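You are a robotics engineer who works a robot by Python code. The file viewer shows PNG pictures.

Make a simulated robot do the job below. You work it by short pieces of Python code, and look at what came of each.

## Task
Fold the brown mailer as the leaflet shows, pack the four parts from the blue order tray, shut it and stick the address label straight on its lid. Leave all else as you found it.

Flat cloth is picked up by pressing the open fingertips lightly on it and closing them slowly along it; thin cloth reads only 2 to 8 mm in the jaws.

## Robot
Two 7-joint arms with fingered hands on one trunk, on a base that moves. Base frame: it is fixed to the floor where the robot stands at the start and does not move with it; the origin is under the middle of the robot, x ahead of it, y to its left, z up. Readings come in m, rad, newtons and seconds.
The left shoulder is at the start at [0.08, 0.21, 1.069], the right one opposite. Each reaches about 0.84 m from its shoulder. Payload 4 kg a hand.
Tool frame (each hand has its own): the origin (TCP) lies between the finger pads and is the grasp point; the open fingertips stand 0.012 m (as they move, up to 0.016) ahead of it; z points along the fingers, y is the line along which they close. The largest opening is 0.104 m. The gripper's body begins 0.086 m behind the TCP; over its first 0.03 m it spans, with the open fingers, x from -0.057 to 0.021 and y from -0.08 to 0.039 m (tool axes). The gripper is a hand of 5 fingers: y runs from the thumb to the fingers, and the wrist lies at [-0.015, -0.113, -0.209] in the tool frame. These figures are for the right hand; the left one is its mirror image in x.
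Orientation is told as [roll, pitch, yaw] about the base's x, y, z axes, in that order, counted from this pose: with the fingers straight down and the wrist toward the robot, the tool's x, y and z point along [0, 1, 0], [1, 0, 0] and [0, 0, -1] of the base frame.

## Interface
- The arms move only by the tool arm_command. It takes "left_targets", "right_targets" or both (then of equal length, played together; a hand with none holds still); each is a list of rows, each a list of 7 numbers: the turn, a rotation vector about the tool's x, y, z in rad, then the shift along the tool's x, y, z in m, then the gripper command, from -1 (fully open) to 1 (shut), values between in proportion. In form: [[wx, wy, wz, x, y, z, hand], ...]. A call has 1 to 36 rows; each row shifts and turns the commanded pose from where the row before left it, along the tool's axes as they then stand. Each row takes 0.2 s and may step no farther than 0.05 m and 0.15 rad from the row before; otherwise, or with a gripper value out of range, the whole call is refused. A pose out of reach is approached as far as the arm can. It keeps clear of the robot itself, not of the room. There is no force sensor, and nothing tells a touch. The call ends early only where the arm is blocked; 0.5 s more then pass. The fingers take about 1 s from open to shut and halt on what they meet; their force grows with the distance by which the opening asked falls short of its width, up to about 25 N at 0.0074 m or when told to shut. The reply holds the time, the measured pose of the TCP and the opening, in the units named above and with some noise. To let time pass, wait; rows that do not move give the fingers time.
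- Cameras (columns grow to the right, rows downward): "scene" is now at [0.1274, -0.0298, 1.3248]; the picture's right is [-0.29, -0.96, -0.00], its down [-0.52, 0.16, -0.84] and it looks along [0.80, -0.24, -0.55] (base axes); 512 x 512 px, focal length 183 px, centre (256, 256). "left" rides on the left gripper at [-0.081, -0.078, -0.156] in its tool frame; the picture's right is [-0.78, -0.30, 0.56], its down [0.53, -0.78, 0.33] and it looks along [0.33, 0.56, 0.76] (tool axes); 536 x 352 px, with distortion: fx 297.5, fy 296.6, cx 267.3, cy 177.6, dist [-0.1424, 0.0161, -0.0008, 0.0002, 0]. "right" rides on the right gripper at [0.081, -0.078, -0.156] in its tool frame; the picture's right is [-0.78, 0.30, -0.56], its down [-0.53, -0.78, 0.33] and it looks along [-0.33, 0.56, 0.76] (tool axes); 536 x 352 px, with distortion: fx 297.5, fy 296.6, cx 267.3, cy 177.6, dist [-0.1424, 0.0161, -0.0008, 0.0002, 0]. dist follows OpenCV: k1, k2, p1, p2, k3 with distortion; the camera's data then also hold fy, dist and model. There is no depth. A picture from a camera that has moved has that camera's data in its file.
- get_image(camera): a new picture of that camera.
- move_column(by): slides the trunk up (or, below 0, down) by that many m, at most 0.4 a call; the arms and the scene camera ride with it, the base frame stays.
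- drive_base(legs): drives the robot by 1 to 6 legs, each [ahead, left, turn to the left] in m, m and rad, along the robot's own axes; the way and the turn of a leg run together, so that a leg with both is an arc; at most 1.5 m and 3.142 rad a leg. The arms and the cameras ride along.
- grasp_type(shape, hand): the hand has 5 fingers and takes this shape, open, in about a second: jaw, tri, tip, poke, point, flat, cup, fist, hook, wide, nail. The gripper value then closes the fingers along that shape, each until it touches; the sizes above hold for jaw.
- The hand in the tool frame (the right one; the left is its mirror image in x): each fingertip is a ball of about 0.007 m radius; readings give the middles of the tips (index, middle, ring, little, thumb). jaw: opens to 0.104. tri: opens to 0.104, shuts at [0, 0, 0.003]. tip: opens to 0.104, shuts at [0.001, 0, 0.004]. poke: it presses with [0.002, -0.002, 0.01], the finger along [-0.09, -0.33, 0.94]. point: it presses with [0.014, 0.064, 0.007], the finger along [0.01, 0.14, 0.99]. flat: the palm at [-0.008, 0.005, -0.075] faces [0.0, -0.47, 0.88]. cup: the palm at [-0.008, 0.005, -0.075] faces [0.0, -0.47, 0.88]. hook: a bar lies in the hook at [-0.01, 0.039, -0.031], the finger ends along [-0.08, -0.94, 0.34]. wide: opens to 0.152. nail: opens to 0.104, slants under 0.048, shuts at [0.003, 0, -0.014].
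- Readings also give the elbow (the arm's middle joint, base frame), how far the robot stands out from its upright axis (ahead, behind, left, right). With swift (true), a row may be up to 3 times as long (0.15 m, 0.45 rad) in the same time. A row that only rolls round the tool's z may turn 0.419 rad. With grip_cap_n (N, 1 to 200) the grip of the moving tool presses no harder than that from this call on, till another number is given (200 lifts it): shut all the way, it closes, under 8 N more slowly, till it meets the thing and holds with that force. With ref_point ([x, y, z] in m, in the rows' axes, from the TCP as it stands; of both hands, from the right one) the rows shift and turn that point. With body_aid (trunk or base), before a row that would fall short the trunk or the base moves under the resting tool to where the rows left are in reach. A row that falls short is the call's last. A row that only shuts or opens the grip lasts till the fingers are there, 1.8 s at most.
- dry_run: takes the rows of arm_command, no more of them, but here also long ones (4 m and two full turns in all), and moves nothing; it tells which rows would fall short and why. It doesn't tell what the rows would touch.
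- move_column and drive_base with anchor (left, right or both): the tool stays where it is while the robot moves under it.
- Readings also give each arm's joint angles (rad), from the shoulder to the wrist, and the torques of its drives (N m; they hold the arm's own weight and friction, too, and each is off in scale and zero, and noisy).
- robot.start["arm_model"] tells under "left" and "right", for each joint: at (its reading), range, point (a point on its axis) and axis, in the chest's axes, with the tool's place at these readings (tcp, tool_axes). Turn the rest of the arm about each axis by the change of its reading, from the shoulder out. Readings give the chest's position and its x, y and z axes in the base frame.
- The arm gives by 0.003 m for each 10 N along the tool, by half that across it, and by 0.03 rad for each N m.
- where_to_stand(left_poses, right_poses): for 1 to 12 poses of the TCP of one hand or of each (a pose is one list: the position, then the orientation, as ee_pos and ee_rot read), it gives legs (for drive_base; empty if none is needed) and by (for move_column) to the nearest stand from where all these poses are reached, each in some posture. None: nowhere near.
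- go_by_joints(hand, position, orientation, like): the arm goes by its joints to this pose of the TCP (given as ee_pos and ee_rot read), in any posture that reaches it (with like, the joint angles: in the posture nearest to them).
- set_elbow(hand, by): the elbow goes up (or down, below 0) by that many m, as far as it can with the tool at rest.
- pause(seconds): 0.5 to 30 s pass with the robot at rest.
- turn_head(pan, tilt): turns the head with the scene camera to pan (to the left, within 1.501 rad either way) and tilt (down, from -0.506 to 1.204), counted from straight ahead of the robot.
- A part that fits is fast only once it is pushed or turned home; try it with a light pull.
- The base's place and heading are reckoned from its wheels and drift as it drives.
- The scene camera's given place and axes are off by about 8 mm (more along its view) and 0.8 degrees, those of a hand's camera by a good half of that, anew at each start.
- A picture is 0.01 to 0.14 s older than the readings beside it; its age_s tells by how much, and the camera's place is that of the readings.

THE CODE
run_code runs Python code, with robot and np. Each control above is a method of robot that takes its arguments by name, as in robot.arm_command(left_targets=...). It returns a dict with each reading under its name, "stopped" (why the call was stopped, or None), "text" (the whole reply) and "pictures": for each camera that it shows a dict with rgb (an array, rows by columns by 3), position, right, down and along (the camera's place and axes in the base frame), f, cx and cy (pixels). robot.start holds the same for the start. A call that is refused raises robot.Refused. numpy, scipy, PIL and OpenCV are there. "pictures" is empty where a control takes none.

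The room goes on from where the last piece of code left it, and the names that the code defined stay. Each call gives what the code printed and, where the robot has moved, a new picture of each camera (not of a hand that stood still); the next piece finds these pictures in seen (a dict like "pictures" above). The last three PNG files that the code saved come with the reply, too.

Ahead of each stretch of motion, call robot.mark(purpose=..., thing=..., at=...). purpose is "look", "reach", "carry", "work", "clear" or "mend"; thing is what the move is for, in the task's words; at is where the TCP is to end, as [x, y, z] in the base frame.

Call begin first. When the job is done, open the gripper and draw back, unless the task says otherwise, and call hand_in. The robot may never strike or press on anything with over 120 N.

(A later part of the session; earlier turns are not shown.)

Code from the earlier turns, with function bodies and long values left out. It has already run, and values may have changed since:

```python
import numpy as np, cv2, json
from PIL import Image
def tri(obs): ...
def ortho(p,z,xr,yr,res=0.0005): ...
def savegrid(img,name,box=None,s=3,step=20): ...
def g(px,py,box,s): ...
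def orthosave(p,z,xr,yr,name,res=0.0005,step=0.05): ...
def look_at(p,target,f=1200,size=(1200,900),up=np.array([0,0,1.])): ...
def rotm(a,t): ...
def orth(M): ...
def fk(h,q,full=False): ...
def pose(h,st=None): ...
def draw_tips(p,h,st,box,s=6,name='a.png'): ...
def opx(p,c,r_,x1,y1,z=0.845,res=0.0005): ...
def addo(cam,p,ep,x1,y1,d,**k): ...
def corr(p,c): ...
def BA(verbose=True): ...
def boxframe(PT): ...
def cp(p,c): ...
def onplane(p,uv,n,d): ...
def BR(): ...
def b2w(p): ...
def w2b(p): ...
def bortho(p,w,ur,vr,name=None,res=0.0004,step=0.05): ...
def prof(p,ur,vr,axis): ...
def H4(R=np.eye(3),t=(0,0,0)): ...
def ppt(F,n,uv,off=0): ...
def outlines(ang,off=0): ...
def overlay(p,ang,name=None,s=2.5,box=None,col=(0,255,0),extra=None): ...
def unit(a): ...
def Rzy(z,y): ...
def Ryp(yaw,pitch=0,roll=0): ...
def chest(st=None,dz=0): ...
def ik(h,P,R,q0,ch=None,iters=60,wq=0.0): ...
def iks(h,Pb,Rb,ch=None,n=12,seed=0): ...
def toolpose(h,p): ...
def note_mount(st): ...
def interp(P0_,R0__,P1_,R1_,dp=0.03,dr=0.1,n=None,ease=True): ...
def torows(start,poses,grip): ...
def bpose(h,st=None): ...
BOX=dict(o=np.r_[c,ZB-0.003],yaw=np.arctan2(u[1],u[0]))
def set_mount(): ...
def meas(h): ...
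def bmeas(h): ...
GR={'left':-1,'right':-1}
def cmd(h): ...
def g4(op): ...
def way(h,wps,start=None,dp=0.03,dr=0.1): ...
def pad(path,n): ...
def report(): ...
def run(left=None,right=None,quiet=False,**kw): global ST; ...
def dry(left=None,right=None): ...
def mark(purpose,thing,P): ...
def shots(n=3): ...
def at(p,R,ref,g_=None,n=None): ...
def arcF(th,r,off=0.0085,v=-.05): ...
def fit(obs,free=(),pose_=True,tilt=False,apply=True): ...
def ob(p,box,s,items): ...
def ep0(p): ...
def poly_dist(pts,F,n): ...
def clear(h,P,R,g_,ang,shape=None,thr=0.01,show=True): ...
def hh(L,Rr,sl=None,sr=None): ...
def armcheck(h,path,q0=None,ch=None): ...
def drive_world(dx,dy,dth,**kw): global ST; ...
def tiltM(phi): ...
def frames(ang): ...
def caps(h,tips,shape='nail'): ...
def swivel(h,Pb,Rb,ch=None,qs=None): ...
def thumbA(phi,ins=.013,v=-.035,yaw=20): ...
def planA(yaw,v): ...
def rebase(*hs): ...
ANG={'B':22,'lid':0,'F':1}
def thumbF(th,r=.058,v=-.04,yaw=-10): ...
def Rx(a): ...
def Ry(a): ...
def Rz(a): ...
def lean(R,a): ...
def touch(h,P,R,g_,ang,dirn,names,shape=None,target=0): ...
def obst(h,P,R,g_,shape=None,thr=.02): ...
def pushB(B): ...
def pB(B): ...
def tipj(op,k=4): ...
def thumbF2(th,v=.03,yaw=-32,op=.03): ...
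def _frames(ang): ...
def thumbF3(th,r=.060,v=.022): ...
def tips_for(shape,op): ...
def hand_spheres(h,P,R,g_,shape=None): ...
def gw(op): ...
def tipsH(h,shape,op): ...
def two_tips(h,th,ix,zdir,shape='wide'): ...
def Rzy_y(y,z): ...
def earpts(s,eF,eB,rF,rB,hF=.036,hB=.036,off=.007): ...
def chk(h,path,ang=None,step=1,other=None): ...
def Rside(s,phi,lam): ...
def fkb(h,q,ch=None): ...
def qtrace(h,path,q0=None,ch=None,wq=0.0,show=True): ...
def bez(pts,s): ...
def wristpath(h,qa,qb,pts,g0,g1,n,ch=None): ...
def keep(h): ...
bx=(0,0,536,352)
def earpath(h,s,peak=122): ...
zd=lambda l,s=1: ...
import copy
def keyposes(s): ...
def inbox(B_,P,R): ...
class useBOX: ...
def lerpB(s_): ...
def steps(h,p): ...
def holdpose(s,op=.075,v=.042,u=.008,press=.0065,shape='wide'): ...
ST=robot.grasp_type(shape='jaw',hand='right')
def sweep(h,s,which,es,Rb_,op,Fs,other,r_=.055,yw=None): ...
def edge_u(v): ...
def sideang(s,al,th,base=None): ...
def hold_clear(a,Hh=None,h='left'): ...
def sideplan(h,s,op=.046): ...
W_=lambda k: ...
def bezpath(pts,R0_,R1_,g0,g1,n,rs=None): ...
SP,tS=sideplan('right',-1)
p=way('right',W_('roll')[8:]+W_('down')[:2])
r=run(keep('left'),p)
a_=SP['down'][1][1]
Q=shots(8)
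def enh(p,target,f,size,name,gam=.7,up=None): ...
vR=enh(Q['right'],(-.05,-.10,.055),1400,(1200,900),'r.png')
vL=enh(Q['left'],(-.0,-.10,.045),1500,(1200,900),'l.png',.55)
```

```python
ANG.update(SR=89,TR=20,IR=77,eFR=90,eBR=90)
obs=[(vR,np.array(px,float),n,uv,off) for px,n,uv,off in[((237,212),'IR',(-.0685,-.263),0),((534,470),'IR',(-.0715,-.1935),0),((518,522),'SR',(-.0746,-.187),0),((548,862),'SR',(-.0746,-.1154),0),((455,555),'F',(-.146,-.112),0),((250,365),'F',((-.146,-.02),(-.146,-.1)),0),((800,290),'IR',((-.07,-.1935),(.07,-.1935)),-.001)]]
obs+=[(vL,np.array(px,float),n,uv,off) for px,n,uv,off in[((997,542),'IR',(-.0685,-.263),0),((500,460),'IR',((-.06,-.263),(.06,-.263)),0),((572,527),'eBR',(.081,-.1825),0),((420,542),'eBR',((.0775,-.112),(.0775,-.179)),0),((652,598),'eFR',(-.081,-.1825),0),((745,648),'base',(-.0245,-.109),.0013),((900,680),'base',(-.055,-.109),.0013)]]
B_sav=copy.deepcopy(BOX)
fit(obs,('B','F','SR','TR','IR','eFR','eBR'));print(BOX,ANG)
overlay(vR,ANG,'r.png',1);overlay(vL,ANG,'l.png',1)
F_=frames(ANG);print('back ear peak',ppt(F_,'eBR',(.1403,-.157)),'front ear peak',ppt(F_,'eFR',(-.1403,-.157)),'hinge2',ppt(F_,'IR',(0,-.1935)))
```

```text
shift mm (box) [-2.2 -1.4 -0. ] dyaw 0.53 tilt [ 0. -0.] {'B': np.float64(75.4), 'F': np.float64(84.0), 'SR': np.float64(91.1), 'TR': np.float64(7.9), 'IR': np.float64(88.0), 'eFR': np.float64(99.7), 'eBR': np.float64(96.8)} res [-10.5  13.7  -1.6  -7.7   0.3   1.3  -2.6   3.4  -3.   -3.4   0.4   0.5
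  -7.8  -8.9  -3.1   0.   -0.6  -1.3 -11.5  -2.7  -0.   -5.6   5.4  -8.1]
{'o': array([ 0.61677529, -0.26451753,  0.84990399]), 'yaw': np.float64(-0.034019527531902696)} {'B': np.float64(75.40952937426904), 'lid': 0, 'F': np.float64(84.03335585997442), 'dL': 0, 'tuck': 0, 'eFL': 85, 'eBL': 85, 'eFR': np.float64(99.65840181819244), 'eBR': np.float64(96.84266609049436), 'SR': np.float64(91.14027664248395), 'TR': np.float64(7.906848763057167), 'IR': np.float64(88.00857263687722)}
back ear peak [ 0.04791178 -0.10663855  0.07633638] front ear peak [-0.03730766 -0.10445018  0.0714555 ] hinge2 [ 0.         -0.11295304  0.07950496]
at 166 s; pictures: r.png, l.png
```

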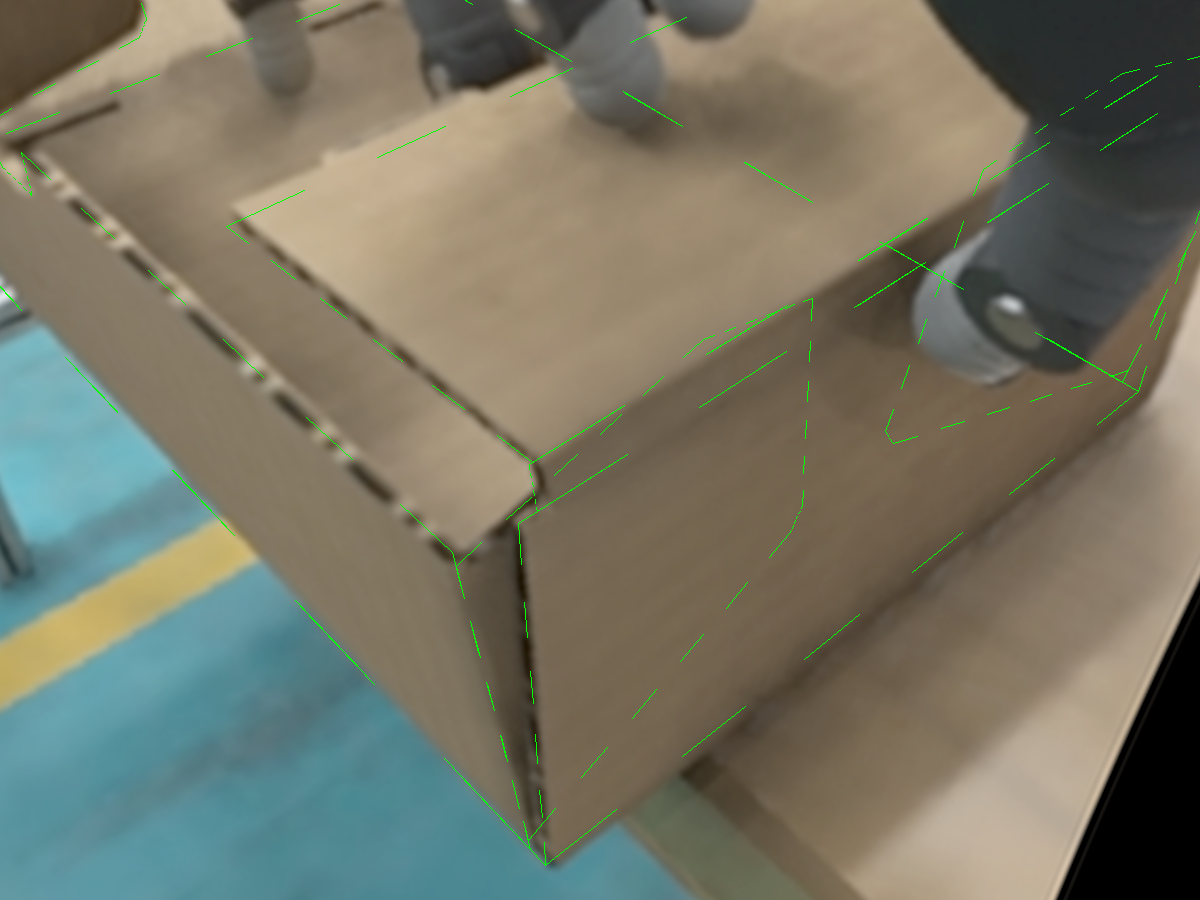

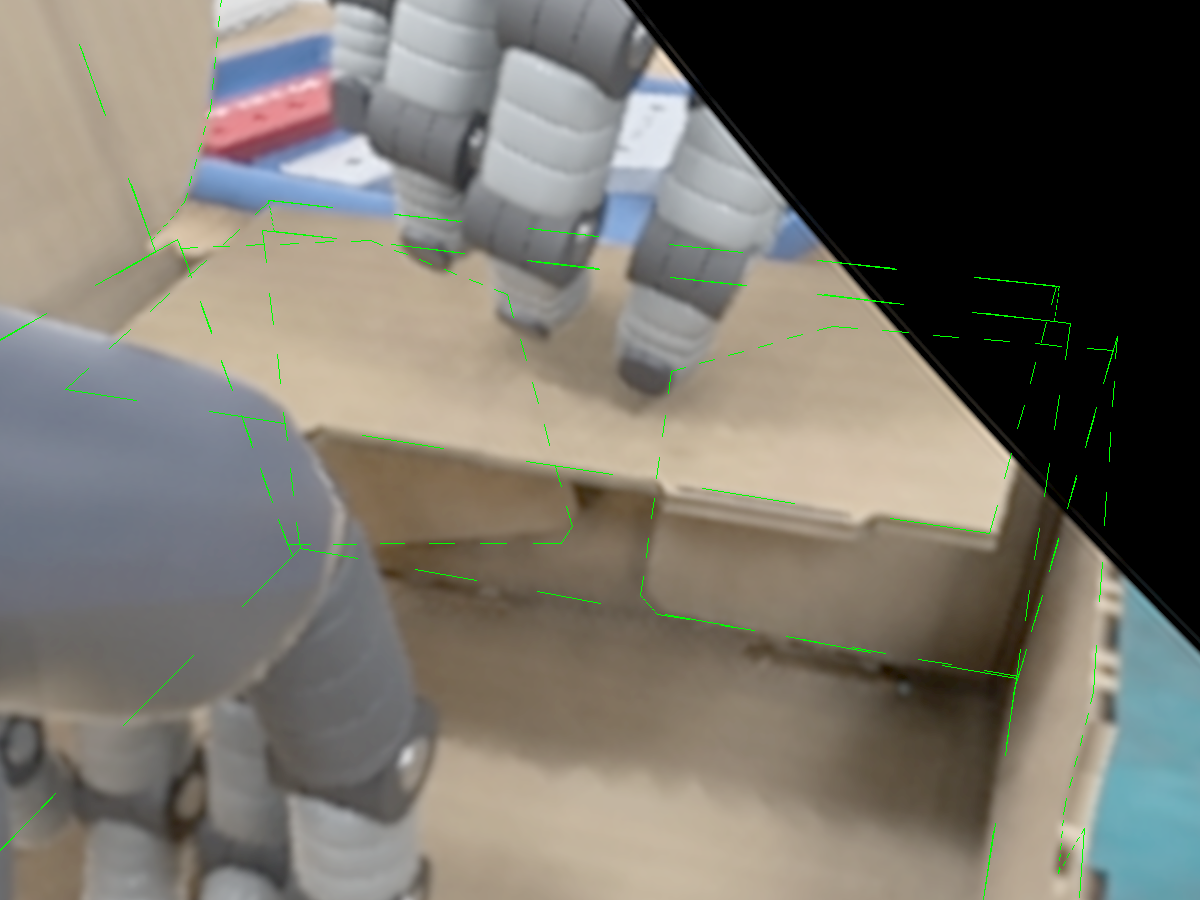

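```python
rebase('left','right')
Pl_,Rl_=cmd('left');Pr_,Rr_=cmd('right')
R33=Rside(-1,31,25);ease=(np.array([-.018,-.1265,.0595])-R33@tS[4],R33,GR['right'])
print('ix',ease[0]+R33@tS[0],clear('right',*ease,dict(ANG,TR=12,IR=76)))
pr=way('right',[(*ease,3)])
RE=Rside(1,0,28)
def earpin(B,e=85,r_=.048,h_=.043): return ppt(frames(dict(ANG,B=B,eBL=e)),'eBL',(.0746+h_,.112+r_))
tc=np.array([0,0,.004])
pin0=earpin(75.4)-RE@tc;print(earpin(75.4),earpin(91,90))
hov=pin0+[-.016,0,.04]
pl=way('left',[(Pl_,Rl_,GR['left'],2),(Pl_+[0,.002,.03],Rl_,GR['left'],2),(Pl_+[0,.012,.065],Rside(1,0,8),gw(.06),2),(Pl_+[.002,.04,.088],Rside(1,0,18),gw(.045),2),(hov,RE,gw(.04),2)])
print(steps('left',pl),steps('right',pr))
for p in pl: print(np.round(p[0],3),clear('left',*p,ANG),hh(p,ease))
for B_ in(75.4,83,91): print(clear('left',earpin(B_,90)-RE@tc,RE,gw(.003),dict(ANG,B=B_,eBL=90),thr=.015))
dry(pl,pr)
```

```text
ix [-0.02309975 -0.07339055  0.08760727] {'SR': (4, [0, -30, 2]), 'TR': (10, [0, -30, 2]), 'IR': (0, [6, 30, 3])}
[0.0391657  0.11618348 0.05516478] [0.02585686 0.112      0.04365574]
(np.float64(0.018), np.float64(0.087)) (np.float64(0.004), np.float64(0.115))
[0.011 0.042 0.012] {'base': (-1, [11, 44, 4]), 'table': (2, [11, 44, 4])} 65
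[0.011 0.042 0.012] {'base': (-1, [11, 44, 4]), 'table': (2, [11, 44, 4])} 65
[0.011 0.043 0.027] {} 61
[0.011 0.044 0.042] {} 59
[0.011 0.049 0.06 ] {} 64
[0.011 0.054 0.077] {} 69
[0.012 0.068 0.089] {} 85
[0.013 0.082 0.1  ] {} 102
[0.017 0.099 0.099] {} 119
[0.021 0.116 0.099] {} 136
{'eBL': (0, [0, -8, 2])}
{'eBL': (0, [0, -8, 2])}
{'B': (13, [43, 8, -17]), 'lid': (11, [43, 8, -17]), 'eBL': (0, [0, -8, 2]), 'dL': (11, [43, 8, -17])}
every row is in reach
left
at 166 s; pictures: scene
```

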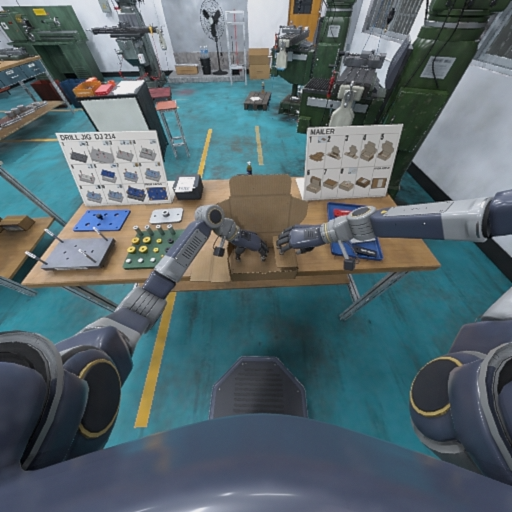

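```python
pl=pl[:1]+pl
mark('mend','back wall, by its left ear',hov)
r=run(pl,pr)
Q=shots();a_=dict(ANG,TR=12,IR=76,eFR=90,eBR=90);overlay(Q['right'],a_,'r.png',2);overlay(Q['left'],a_,'l.png',2);overlay(Q['scene'],a_,'s.png',5,(180,190,380,310))
```

```text
left tcp [0.0233 0.1181 0.0974] err mm [ 2.   1.9 -1.3] rot [-0.1  0.3  0. ] gap 0.036 ix [0.0198 0.0937 0.091 ] th [0.0246 0.1422 0.0938]
    q [0.721, 0.637, -0.92, 1.78, 0.955, -1.414, -1.164] tq [-0.42, 7.01, 1.62, 3.86, 0.53, 0.84, 0.09] elb [-0.28  0.36  0.12]
right tcp [-0.0223 -0.1006  0.0732] err mm [-3.   1.7 -4.2] rot [-0.8  0.3  0.1] gap 0.0463 ix [-0.0259 -0.0717  0.0825] th [-0.0208 -0.1259  0.0552]
    q [0.993, 1.497, -2.182, 1.564, 0.19, 0.644, 0.593] tq [-0.31, 10.23, 3.56, 0.88, 0.38, 0.6, 0.09] elb [-0.3  -0.44  0.36]
at 168 s; pictures: scene, right, left, r.png, l.png, s.png
```

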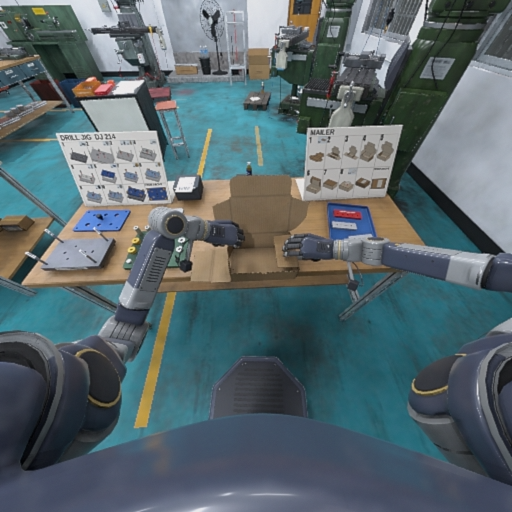

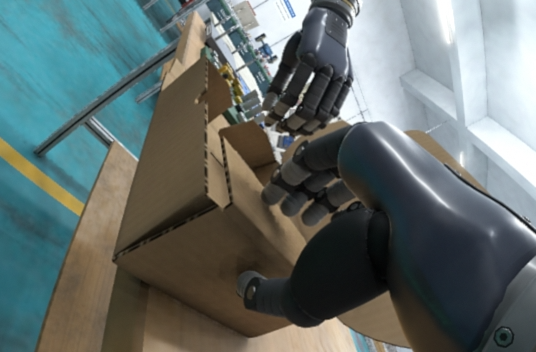

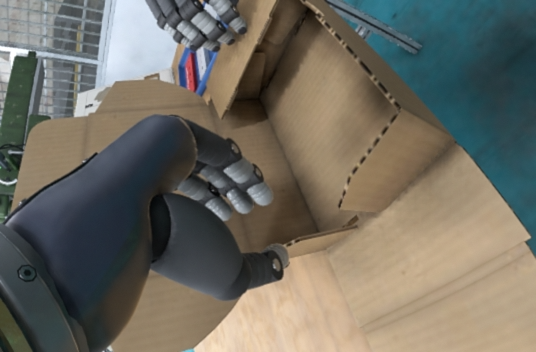

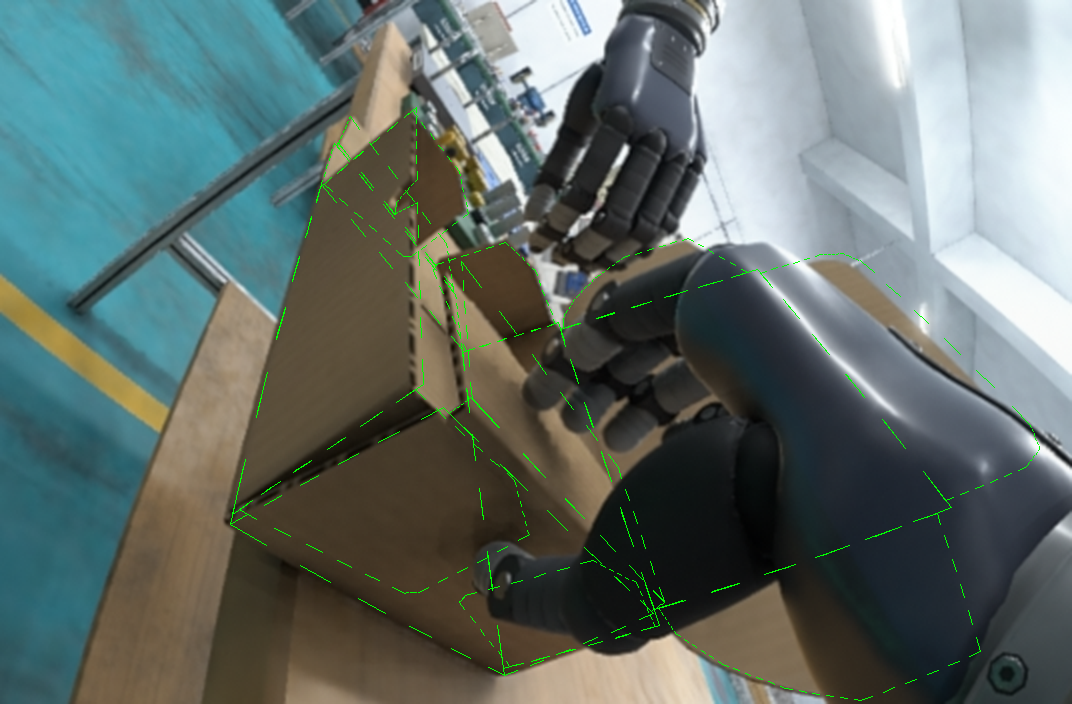

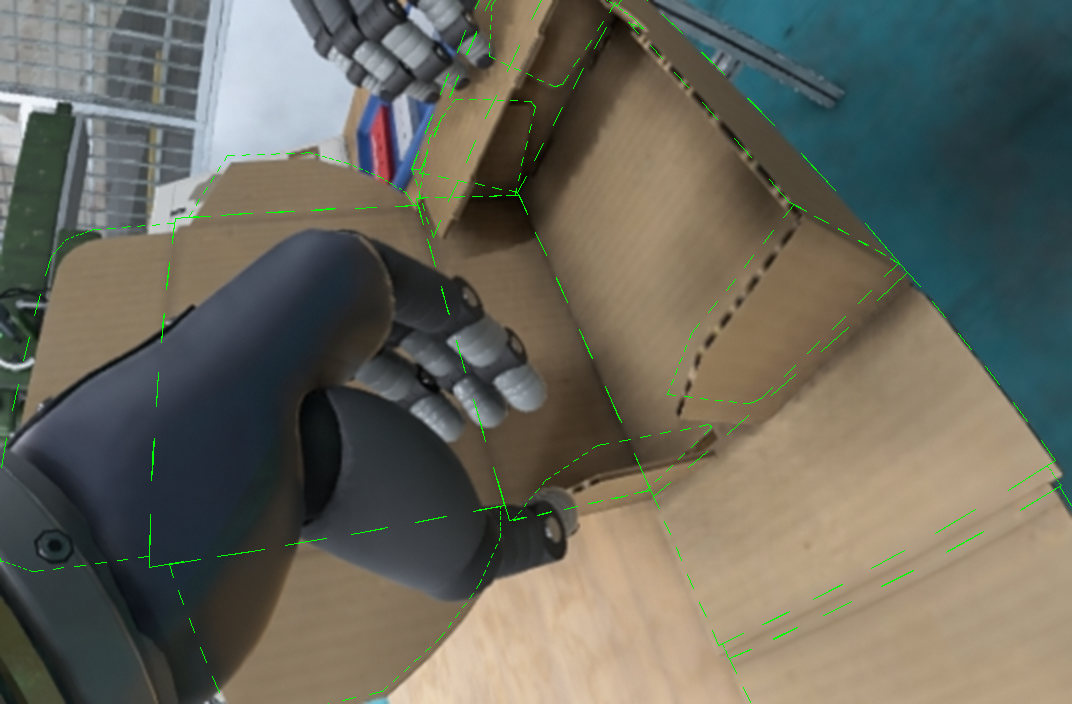

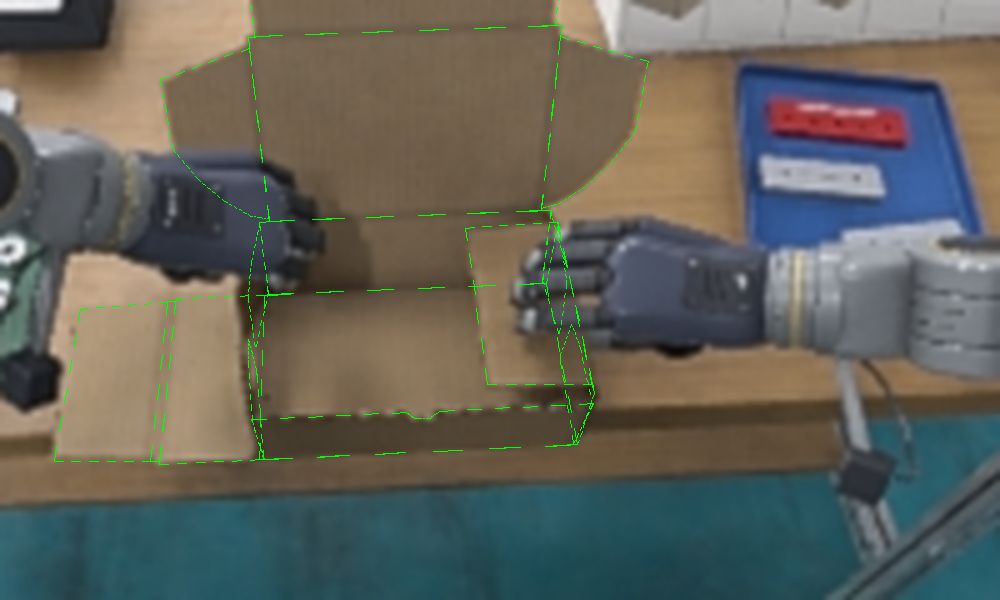

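```python
rebase('left','right')
dv=np.array([0,.002,0])
pin=lambda B,e: earpin(B,e)+dv-RE@tc
gs=gw(.001)
pl=way('left',[(pin(75.4,83)+[-.006,0,.018],RE,gw(.03),1),(pin(75.4,83),RE,gw(.026),2),(pin(75.4,84),RE,gs,1),(pin(75.4,84),RE,gs,3)])
mark('mend','back wall, by its left ear',pin(75.4,84))
r=run(pl,keep('right'));print(ST['left_fingertips'])
pl=way('left',[(pin(81,86),RE,gs,1),(pin(86,88),RE,gs,1),(pin(91,89),RE,gs,1),(pin(91,89)+[0,0,-.002],RE,gs,1)])
if ST['left_finger_gap']<.008: r=run(pl,keep('right'))
Q=shots();a_=dict(ANG,B=90,TR=15,IR=80,eFR=90,eBR=90,eBL=89);overlay(Q['right'],a_,'r.png',2);overlay(Q['left'],a_,'l.png',2);overlay(Q['scene'],a_,'s.png',5,(180,160,380,310))
```

```text
left tcp [0.0349 0.1172 0.0575] err mm [-2.4 -1.8 -1.1] rot [ 0.   0.1 -0.2] gap 0.0004 ix [0.0315 0.1119 0.0511] th [0.0357 0.1238 0.056 ]
    q [0.728, 0.576, -0.942, 1.688, 0.925, -1.323, -1.274] tq [0.64, 7.2, 1.79, 4.44, 0.33, 0.91, 0.04] elb [-0.29  0.35  0.11]
right tcp [-0.0222 -0.1004  0.073 ] err mm [ 0.1  0.2 -0.2] rot [-0. -0.  0.] gap 0.0473 ix [-0.0265 -0.0707  0.0832] th [-0.0207 -0.1257  0.055 ]
    q [0.993, 1.497, -2.182, 1.566, 0.19, 0.644, 0.593] tq [0.48, 10.09, 3.84, 0.81, 0.42, 0.47, 0.07] elb [-0.3  -0.44  0.36]
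[[-0.006, 0.0054, 0.0041], [0.0121, 0.0064, 0.0025], [0.0289, 0.0074, -0.0002], [0.0428, 0.0018, -0.012], [0.0, -0.0066, 0.0017]]
left tcp [0.0223 0.1153 0.0493] err mm [-1.7  0.4  4.1] rot [ 0.  -0.4 -0.1] gap 0.0004 ix [0.019  0.1088 0.0419] th [0.0231 0.1219 0.0478]
    q [0.761, 0.506, -0.969, 1.73, 0.881, -1.316, -1.293] tq [0.42, 4.9, 0.48, 3.14, 0.18, 0.22, 0.15] elb [-0.31  0.34  0.1 ]
right tcp [-0.0226 -0.1025  0.0732] err mm [-0.2 -1.9 -0. ] rot [0.  0.1 0. ] gap 0.0451 ix [-0.0251 -0.0732  0.0825] th [-0.0211 -0.1277  0.0551]
    q [0.995, 1.497, -2.183, 1.562, 0.19, 0.648, 0.592] tq [0.5, 10.17, 3.96, 0.53, 0.46, 0.61, 0.02] elb [-0.3  -0.45  0.36]
at 173 s; pictures: scene, left, r.png, l.png, s.png
```

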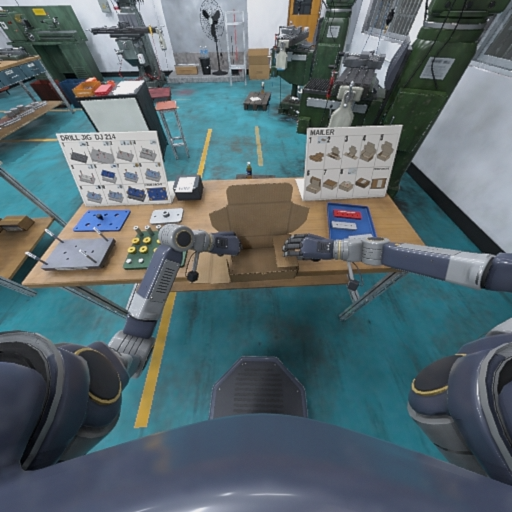

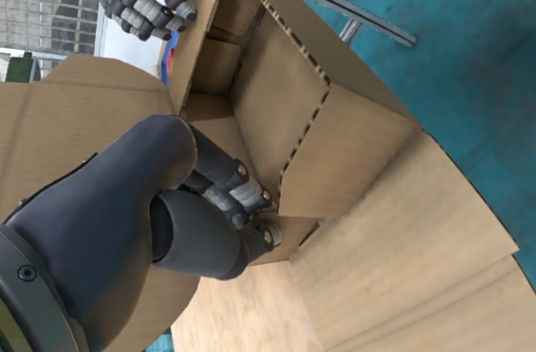

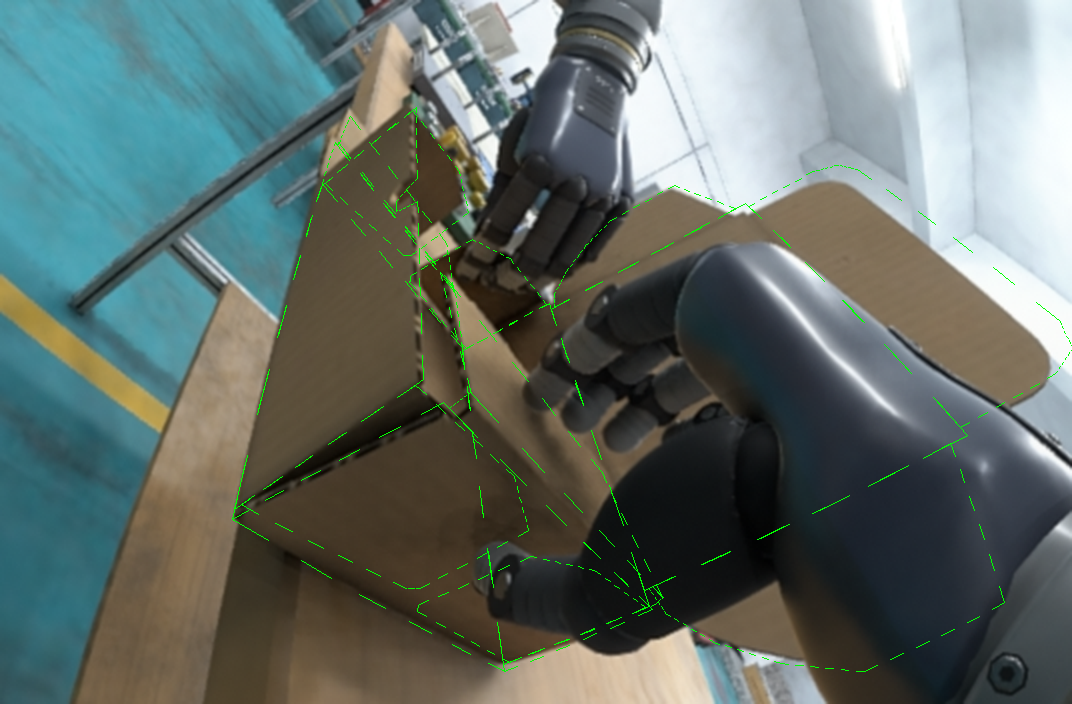

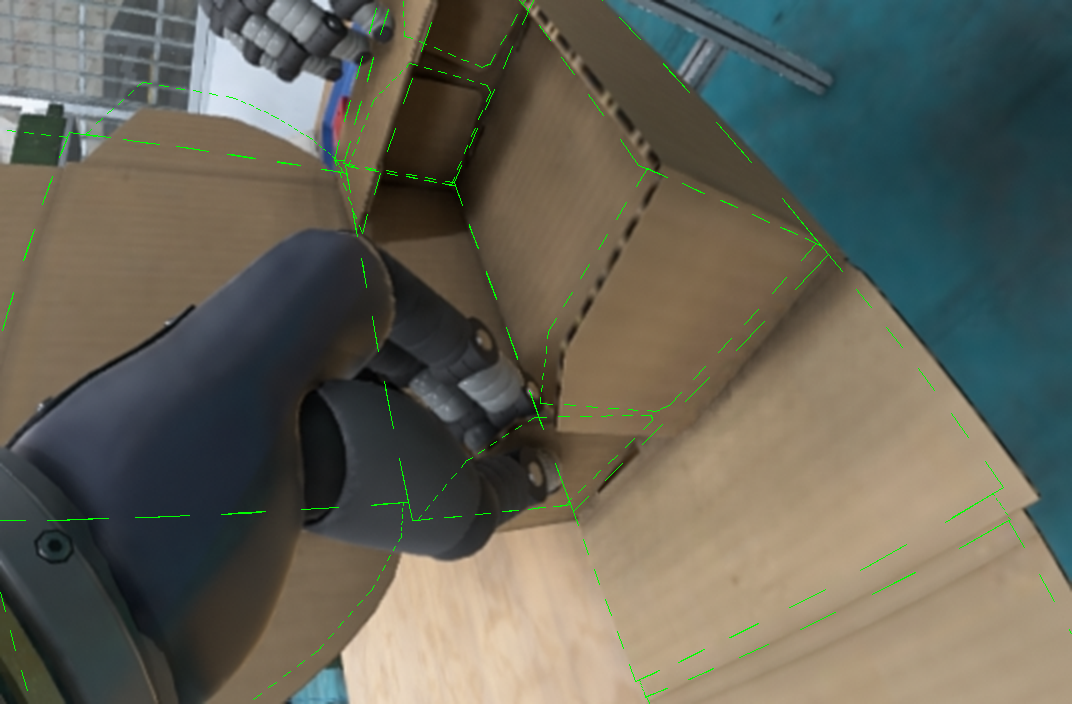

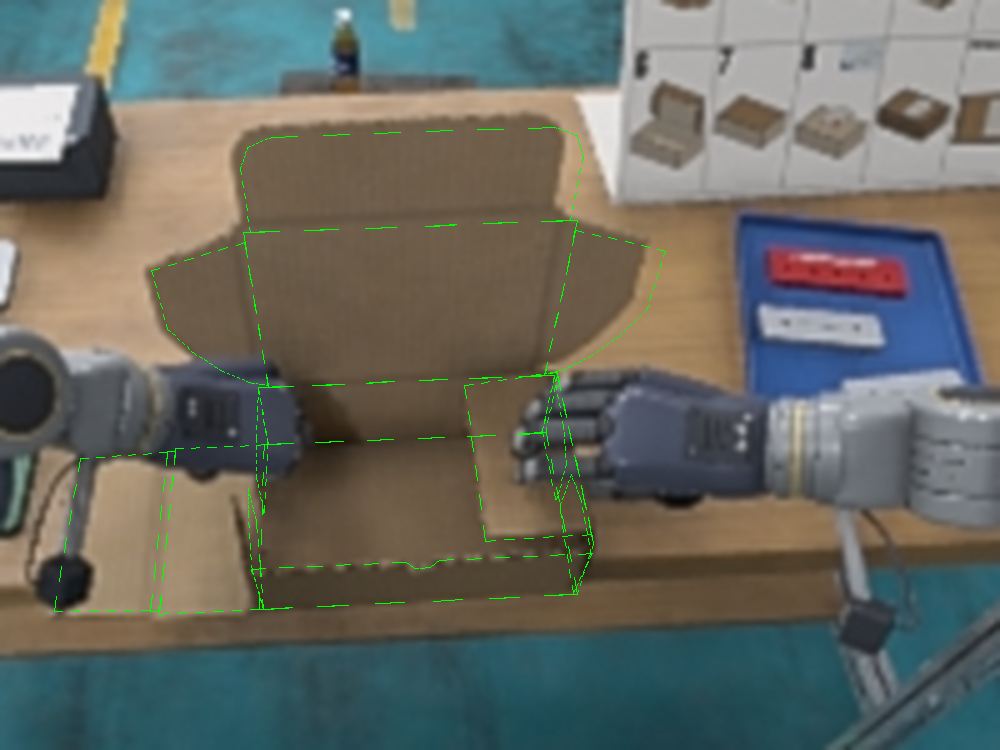

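```python
Q=shots(8)
ANG.update(B=87,eBL=89,TR=15,IR=80,SR=88,eFR=90,eBR=90)
vR=enh(Q['right'],(-.05,-.10,.045),1300,(1200,900),'r.png')
vL=enh(Q['left'],(-.0,-.10,.045),1500,(1000,800),'l.png',.5)
overlay(vR,ANG,'r.png',1);overlay(vL,ANG,'l.png',1)
```

```text
at 173 s; pictures: r.png, l.png
```

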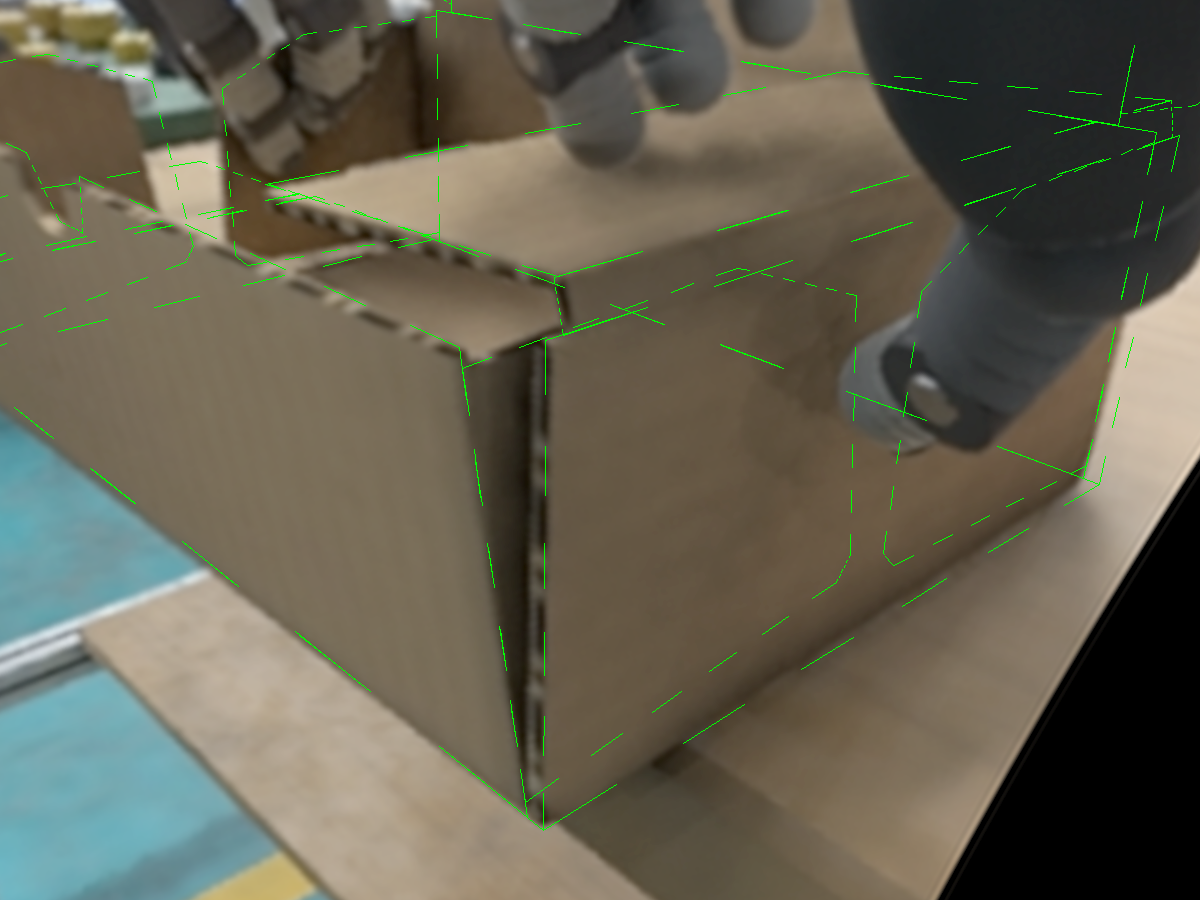

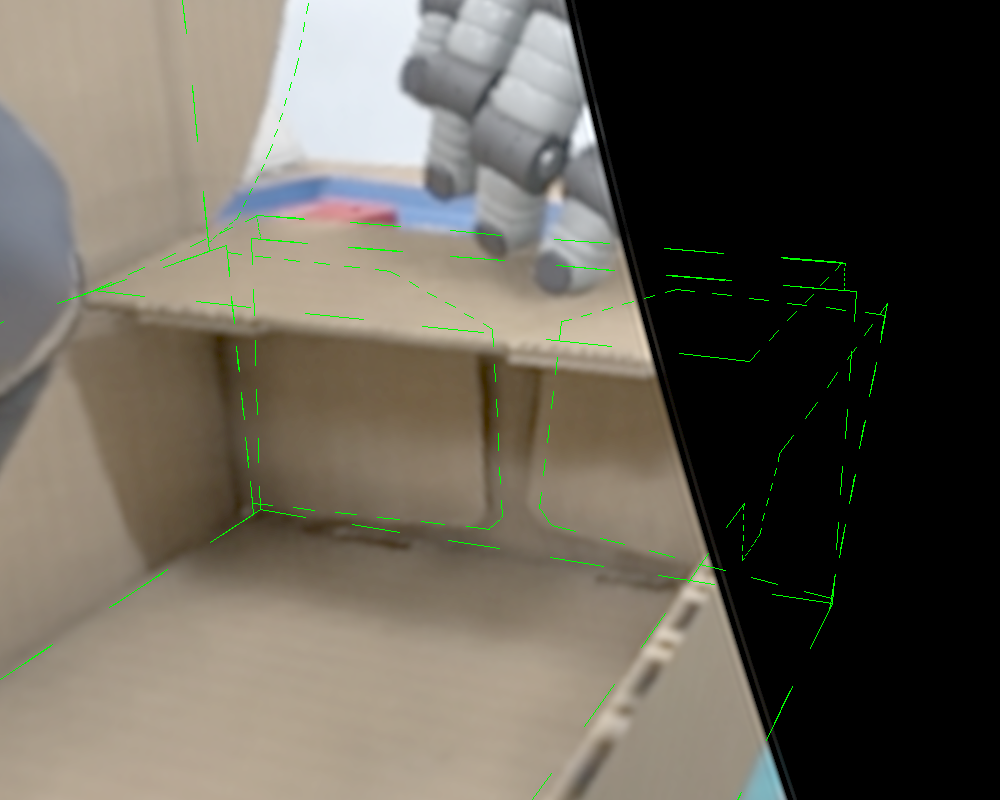

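```python
obs=[(vR,np.array(px,float),n,uv,off) for px,n,uv,off in[((272,195),'IR',(-.0685,-.263),0),((565,283),'IR',(-.0715,-.1935),0),((540,342),'SR',(-.0746,-.187),0),((540,826),'SR',(-.0746,-.1154),0),((1085,482),'SR',(.0746,-.1154),-.001),((468,357),'F',(-.146,-.112),0),((250,265),'F',((-.146,-.02),(-.146,-.1)),0),((330,660),'F',((-.0746,-.02),(-.0746,-.1)),-.001)]]
obs+=[(vL,np.array(px,float),n,uv,off) for px,n,uv,off in[((80,302),'IR',(.0685,-.263),0),((450,347),'IR',((-.06,-.263),(.06,-.263)),0),((483,400),'eBR',((.081,-.1825),(.1275,-.1825)),0),((410,546),'base',(.0245,-.109),.0013),((598,578),'base',(-.0245,-.109),.0013)]]
obs+=ob(Q['left'],bx,2,[((1038,495),'SL',(-.0746,.187)),((850,262),'SL',(-.0746,.1154)),((657,165),'F',(-.146,.112),0),((152,110),'dR',(.21,-.167),0)])
obs+=ob(Q['scene'],(180,160,380,310),5,[((400,120),'tuck',((.357,-.05),(.357,.05)),0),((147,263),'dL',(.263,.167),0),((648,240),'dR',(.263,-.167),0)])
fit(obs,('B','F','SR','TR','IR','lid'));print(BOX,ANG);report()
F_=frames(ANG);print('back ear peak',ppt(F_,'eBR',(.1403,-.157)),'front ear peak',ppt(F_,'eFR',(-.1403,-.157)),'hinge2',ppt(F_,'IR',(0,-.1935)))
overlay(vR,ANG,'r.png',1)
```

```text
shift mm (box) [-1.1  2.6 -0. ] dyaw 1.17 tilt [ 0. -0.] {'B': np.float64(85.8), 'F': np.float64(83.5), 'SR': np.float64(88.8), 'TR': np.float64(-6.4), 'IR': np.float64(102.4), 'lid': np.float64(1.6)} res [ -4.5   3.8   2.5 -10.2   2.4  -9.5   5.1  -4.5   2.7  -5.2  -9.9 -12.6
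   8.6  -3.9   7.1   1.   -6.   -0.5   2.4   0.1   6.   -1.6  -7.4  -7.5
  -6.4  -7.3  -2.9  -6.9  40.2   3.3  -0.2  -0.2   0.4   1.3  -0.3]
{'o': array([ 0.61578778, -0.26190186,  0.84990399]), 'yaw': np.float64(-0.013681711519570126)} {'B': np.float64(85.77904745397377), 'lid': np.float64(1.5647387349337785), 'F': np.float64(83.54083297527988), 'dL': 0, 'tuck': 0, 'eFL': 85, 'eBL': 89, 'eFR': 90, 'eBR': 90, 'SR': np.float64(88.75816160437104), 'TR': np.float64(-6.354112204984823), 'IR': np.float64(102.44678672741199)}
left tcp [0.0256 0.1122 0.0493] err mm [-1.7  0.5  4.1] rot [ 0.  -0.4 -0.1] gap 0.0004 ix [0.0223 0.1058 0.0419] th [0.0266 0.1188 0.0478]
    q [0.761, 0.506, -0.969, 1.73, 0.881, -1.316, -1.293] tq [0.42, 4.9, 0.48, 3.14, 0.18, 0.22, 0.15] elb [-0.3   0.35  0.1 ]
right tcp [-0.0236 -0.1046  0.0732] err mm [-0.3 -1.8 -0. ] rot [0.  0.1 0. ] gap 0.0451 ix [-0.0256 -0.0753  0.0825] th [-0.0226 -0.1298  0.0551]
    q [0.995, 1.497, -2.183, 1.562, 0.19, 0.648, 0.592] tq [0.5, 10.17, 3.96, 0.53, 0.46, 0.61, 0.02] elb [-0.31 -0.44  0.36]
back ear peak [ 0.03455777 -0.112       0.07033393] front ear peak [-0.03727658 -0.112       0.07184523] hinge2 [ 0.         -0.11781096  0.07952614]
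at 173 s; pictures: r.png
```

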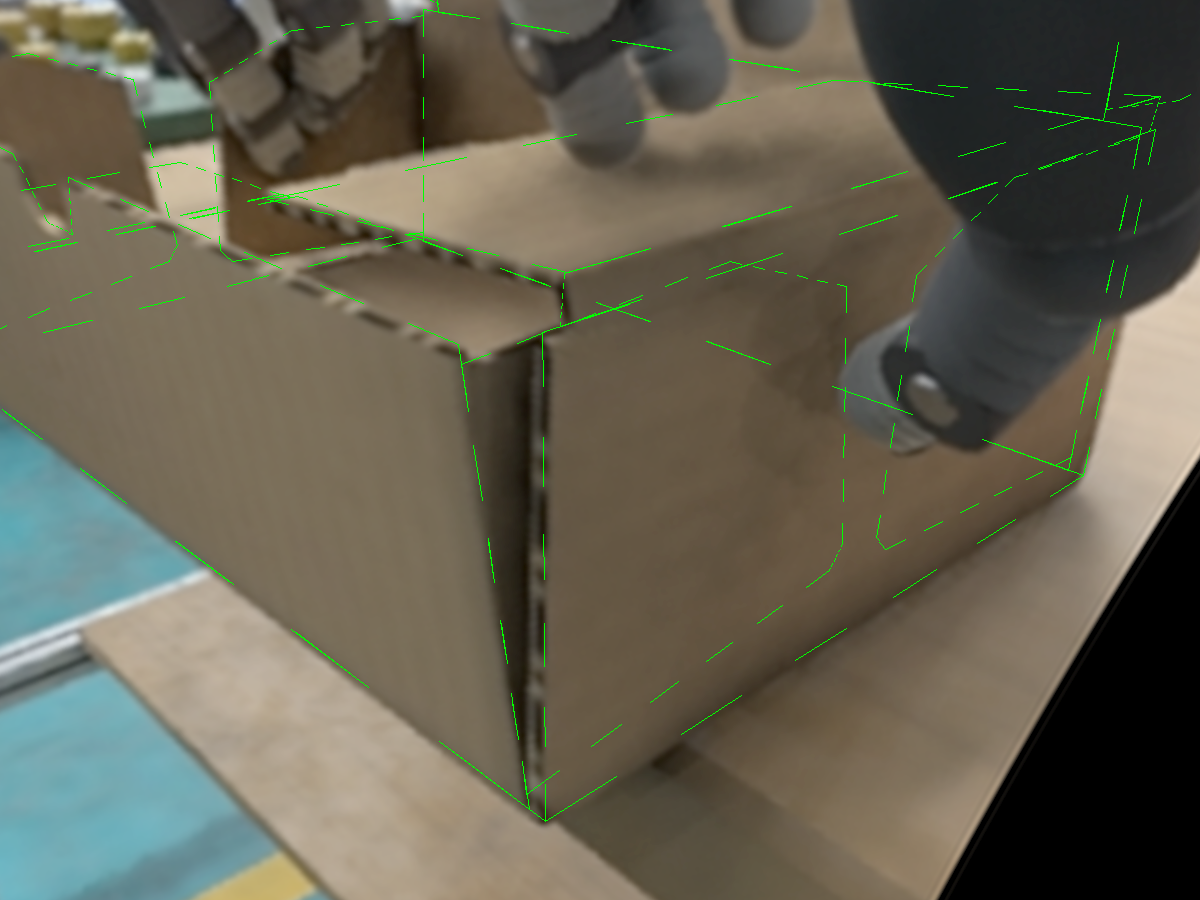

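```python
ANG['lid']=0
def TH(s,p,phi,lam,g_=None,n=1,t=None):
    t=tS if t is None else t;R_=Rside(s,phi,lam);return (np.array(p,float)-R_@t[4],R_,g_,n)
def guarded(h,groups,other,lim=.0055):
    for gp in groups:
        p=way(h,gp);r=run(**{h:p,('left' if h=='right' else 'right'):other},quiet=True)
        P,R=bmeas(h);e=P-cmd(h)[0];t=np.array(ST[h+'_fingertips'])
        print('err',np.round(e*1e3,1),'gap',ST[h+'_finger_gap'],'ix',np.round(P+R@t[0],4),'th',np.round(P+R@t[4],4),'tq',ST[h+'_joint torques'])
        if r['stopped'] or np.linalg.norm(e)>lim: print('HALT');return False
    return True
Pl_,Rl_=cmd('left');holdL=[(Pl_+[-.001,0,-.002],Rl_,GR['left'])]
mark('work','right inner wall',TH(-1,[-.02,-.127,.049],13,18)[0])
ok=guarded('right',[[TH(-1,[-.021,-.128,.0545],27,24),TH(-1,[-.021,-.127,.0535],22,22)]],holdL)
Q=shots(4);report();a_=dict(ANG,TR=25,IR=80)
vR=enh(Q['right'],(-.05,-.10,.045),1300,(1200,900),'r.png')
```

```text
err [ 0.4 -1.9  0.2] gap 0.0471 ix [-0.0255 -0.0723  0.0736] th [-0.0203 -0.1297  0.0532] tq [0.65, 10.73, 3.52, 0.46, 0.34, 0.35, 0.11]
left tcp [0.0254 0.111  0.0475] err mm [-1.  -0.7  4.4] rot [-0.1 -0.5  0. ] gap 0.0004 ix [0.0221 0.1047 0.0405] th [0.0263 0.1176 0.046 ]
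    q [0.763, 0.499, -0.97, 1.73, 0.876, -1.312, -1.297] tq [0.44, 4.58, 0.2, 2.82, -0.12, 0.26, 0.08] elb [-0.3   0.35  0.1 ]
right tcp [-0.0218 -0.1022  0.0676] err mm [ 0.4 -1.9  0.2] rot [ 0.1 -0.3 -0.1] gap 0.0471 ix [-0.0255 -0.0723  0.0736] th [-0.0203 -0.1297  0.0532]
    q [0.892, 1.616, -2.225, 1.578, 0.168, 0.581, 0.681] tq [0.65, 10.73, 3.52, 0.46, 0.34, 0.35, 0.11] elb [-0.28 -0.42  0.4 ]
at 174 s; pictures: scene, right, r.png
```

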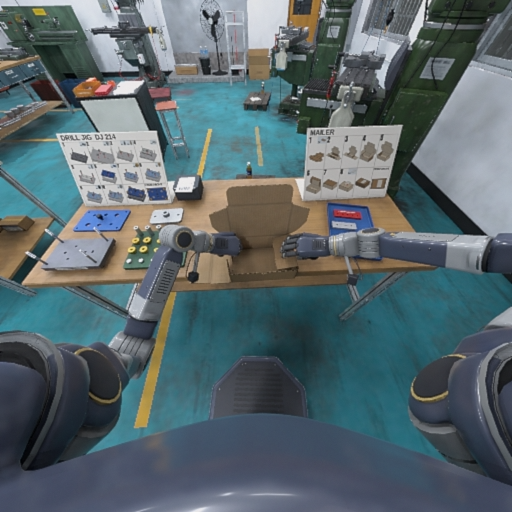

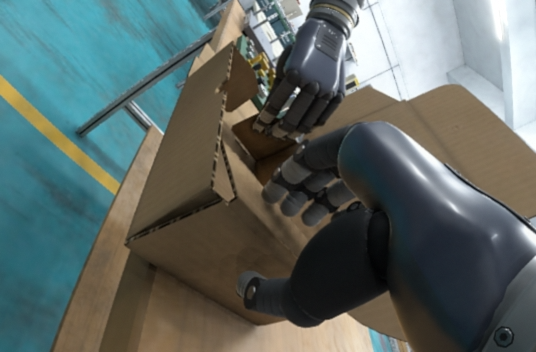

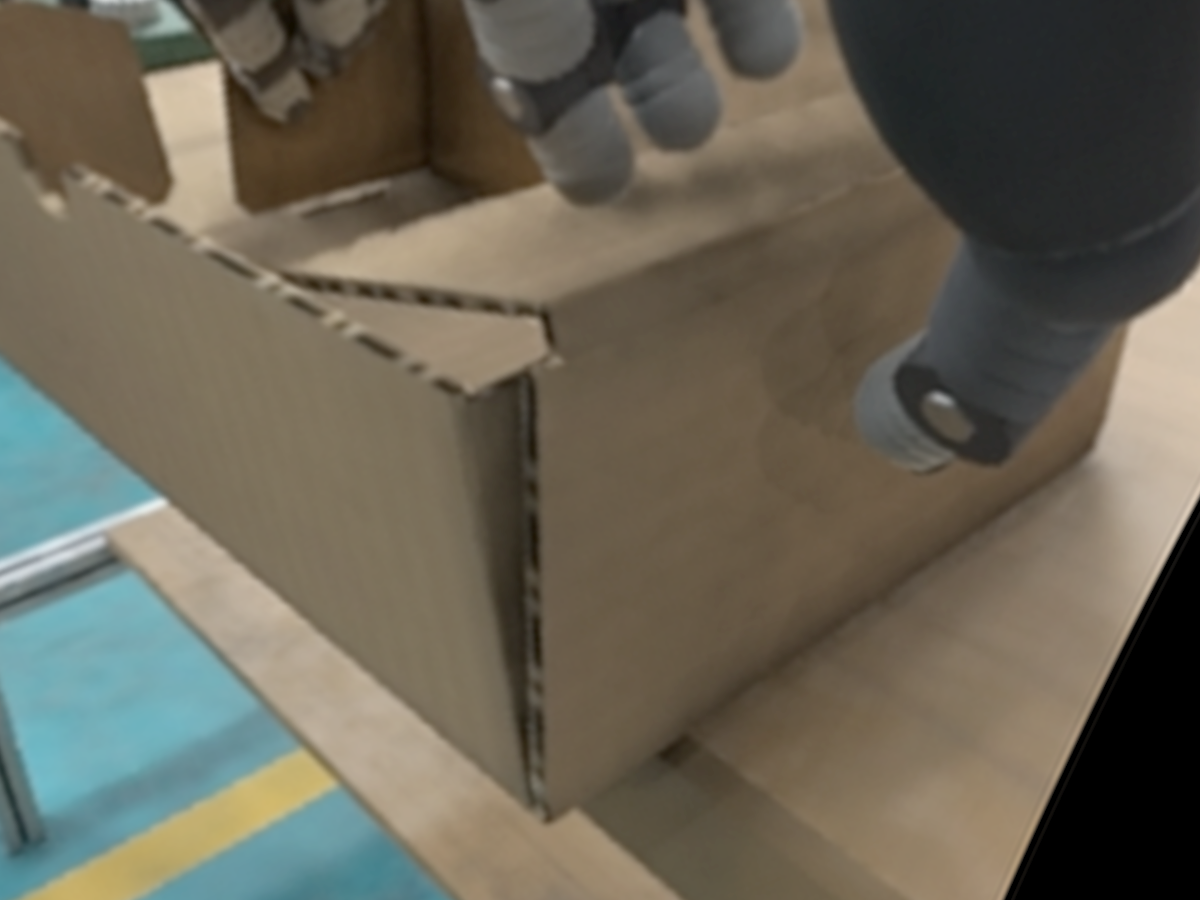

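```python
ok=guarded('right',[[TH(-1,[-.02,-.1255,.0515],17,20),TH(-1,[-.02,-.1255,.049],12,18)],[TH(-1,[-.02,-.1255,.046],7,16),TH(-1,[-.02,-.1255,.0425],2,14)]],keep('left'))
Q=shots(4);report()
vR=enh(Q['right'],(-.05,-.10,.045),1300,(1200,900),'r.png');vL=enh(Q['left'],(-.0,-.10,.045),1500,(1000,800),'l.png',.5)
```

```text
err [-0.4 -0.3  1.1] gap 0.0463 ix [-0.0255 -0.0671  0.0601] th [-0.0203 -0.1266  0.05  ] tq [0.67, 10.48, 3.29, -0.47, 0.3, 0.21, 0.07]
err [-0.1  0.7 -0.3] gap 0.047 ix [-0.0253 -0.0647  0.0424] th [-0.02   -0.1257  0.0421] tq [0.19, 11.35, 2.56, -1.46, 0.17, -0.04, 0.08]
left tcp [0.0234 0.1116 0.0466] err mm [-3.  -0.1  3.4] rot [-0.3 -0.4  0. ] gap 0.0004 ix [0.0201 0.1052 0.0396] th [0.0234 0.1176 0.0443]
    q [0.763, 0.499, -0.97, 1.731, 0.876, -1.312, -1.297] tq [0.36, 5.09, 0.57, 2.74, -0.08, 0.28, 0.04] elb [-0.3   0.35  0.1 ]
right tcp [-0.0209 -0.0949  0.0463] err mm [-0.1  0.7 -0.3] rot [ 0.1 -0.1 -0.3] gap 0.047 ix [-0.0253 -0.0647  0.0424] th [-0.02   -0.1257  0.0421]
    q [0.555, 1.874, -2.423, 1.58, 0.093, 0.44, 1.042] tq [0.19, 11.35, 2.56, -1.46, 0.17, -0.04, 0.08] elb [-0.22 -0.35  0.47]
at 176 s; pictures: scene, right, r.png, l.png
```

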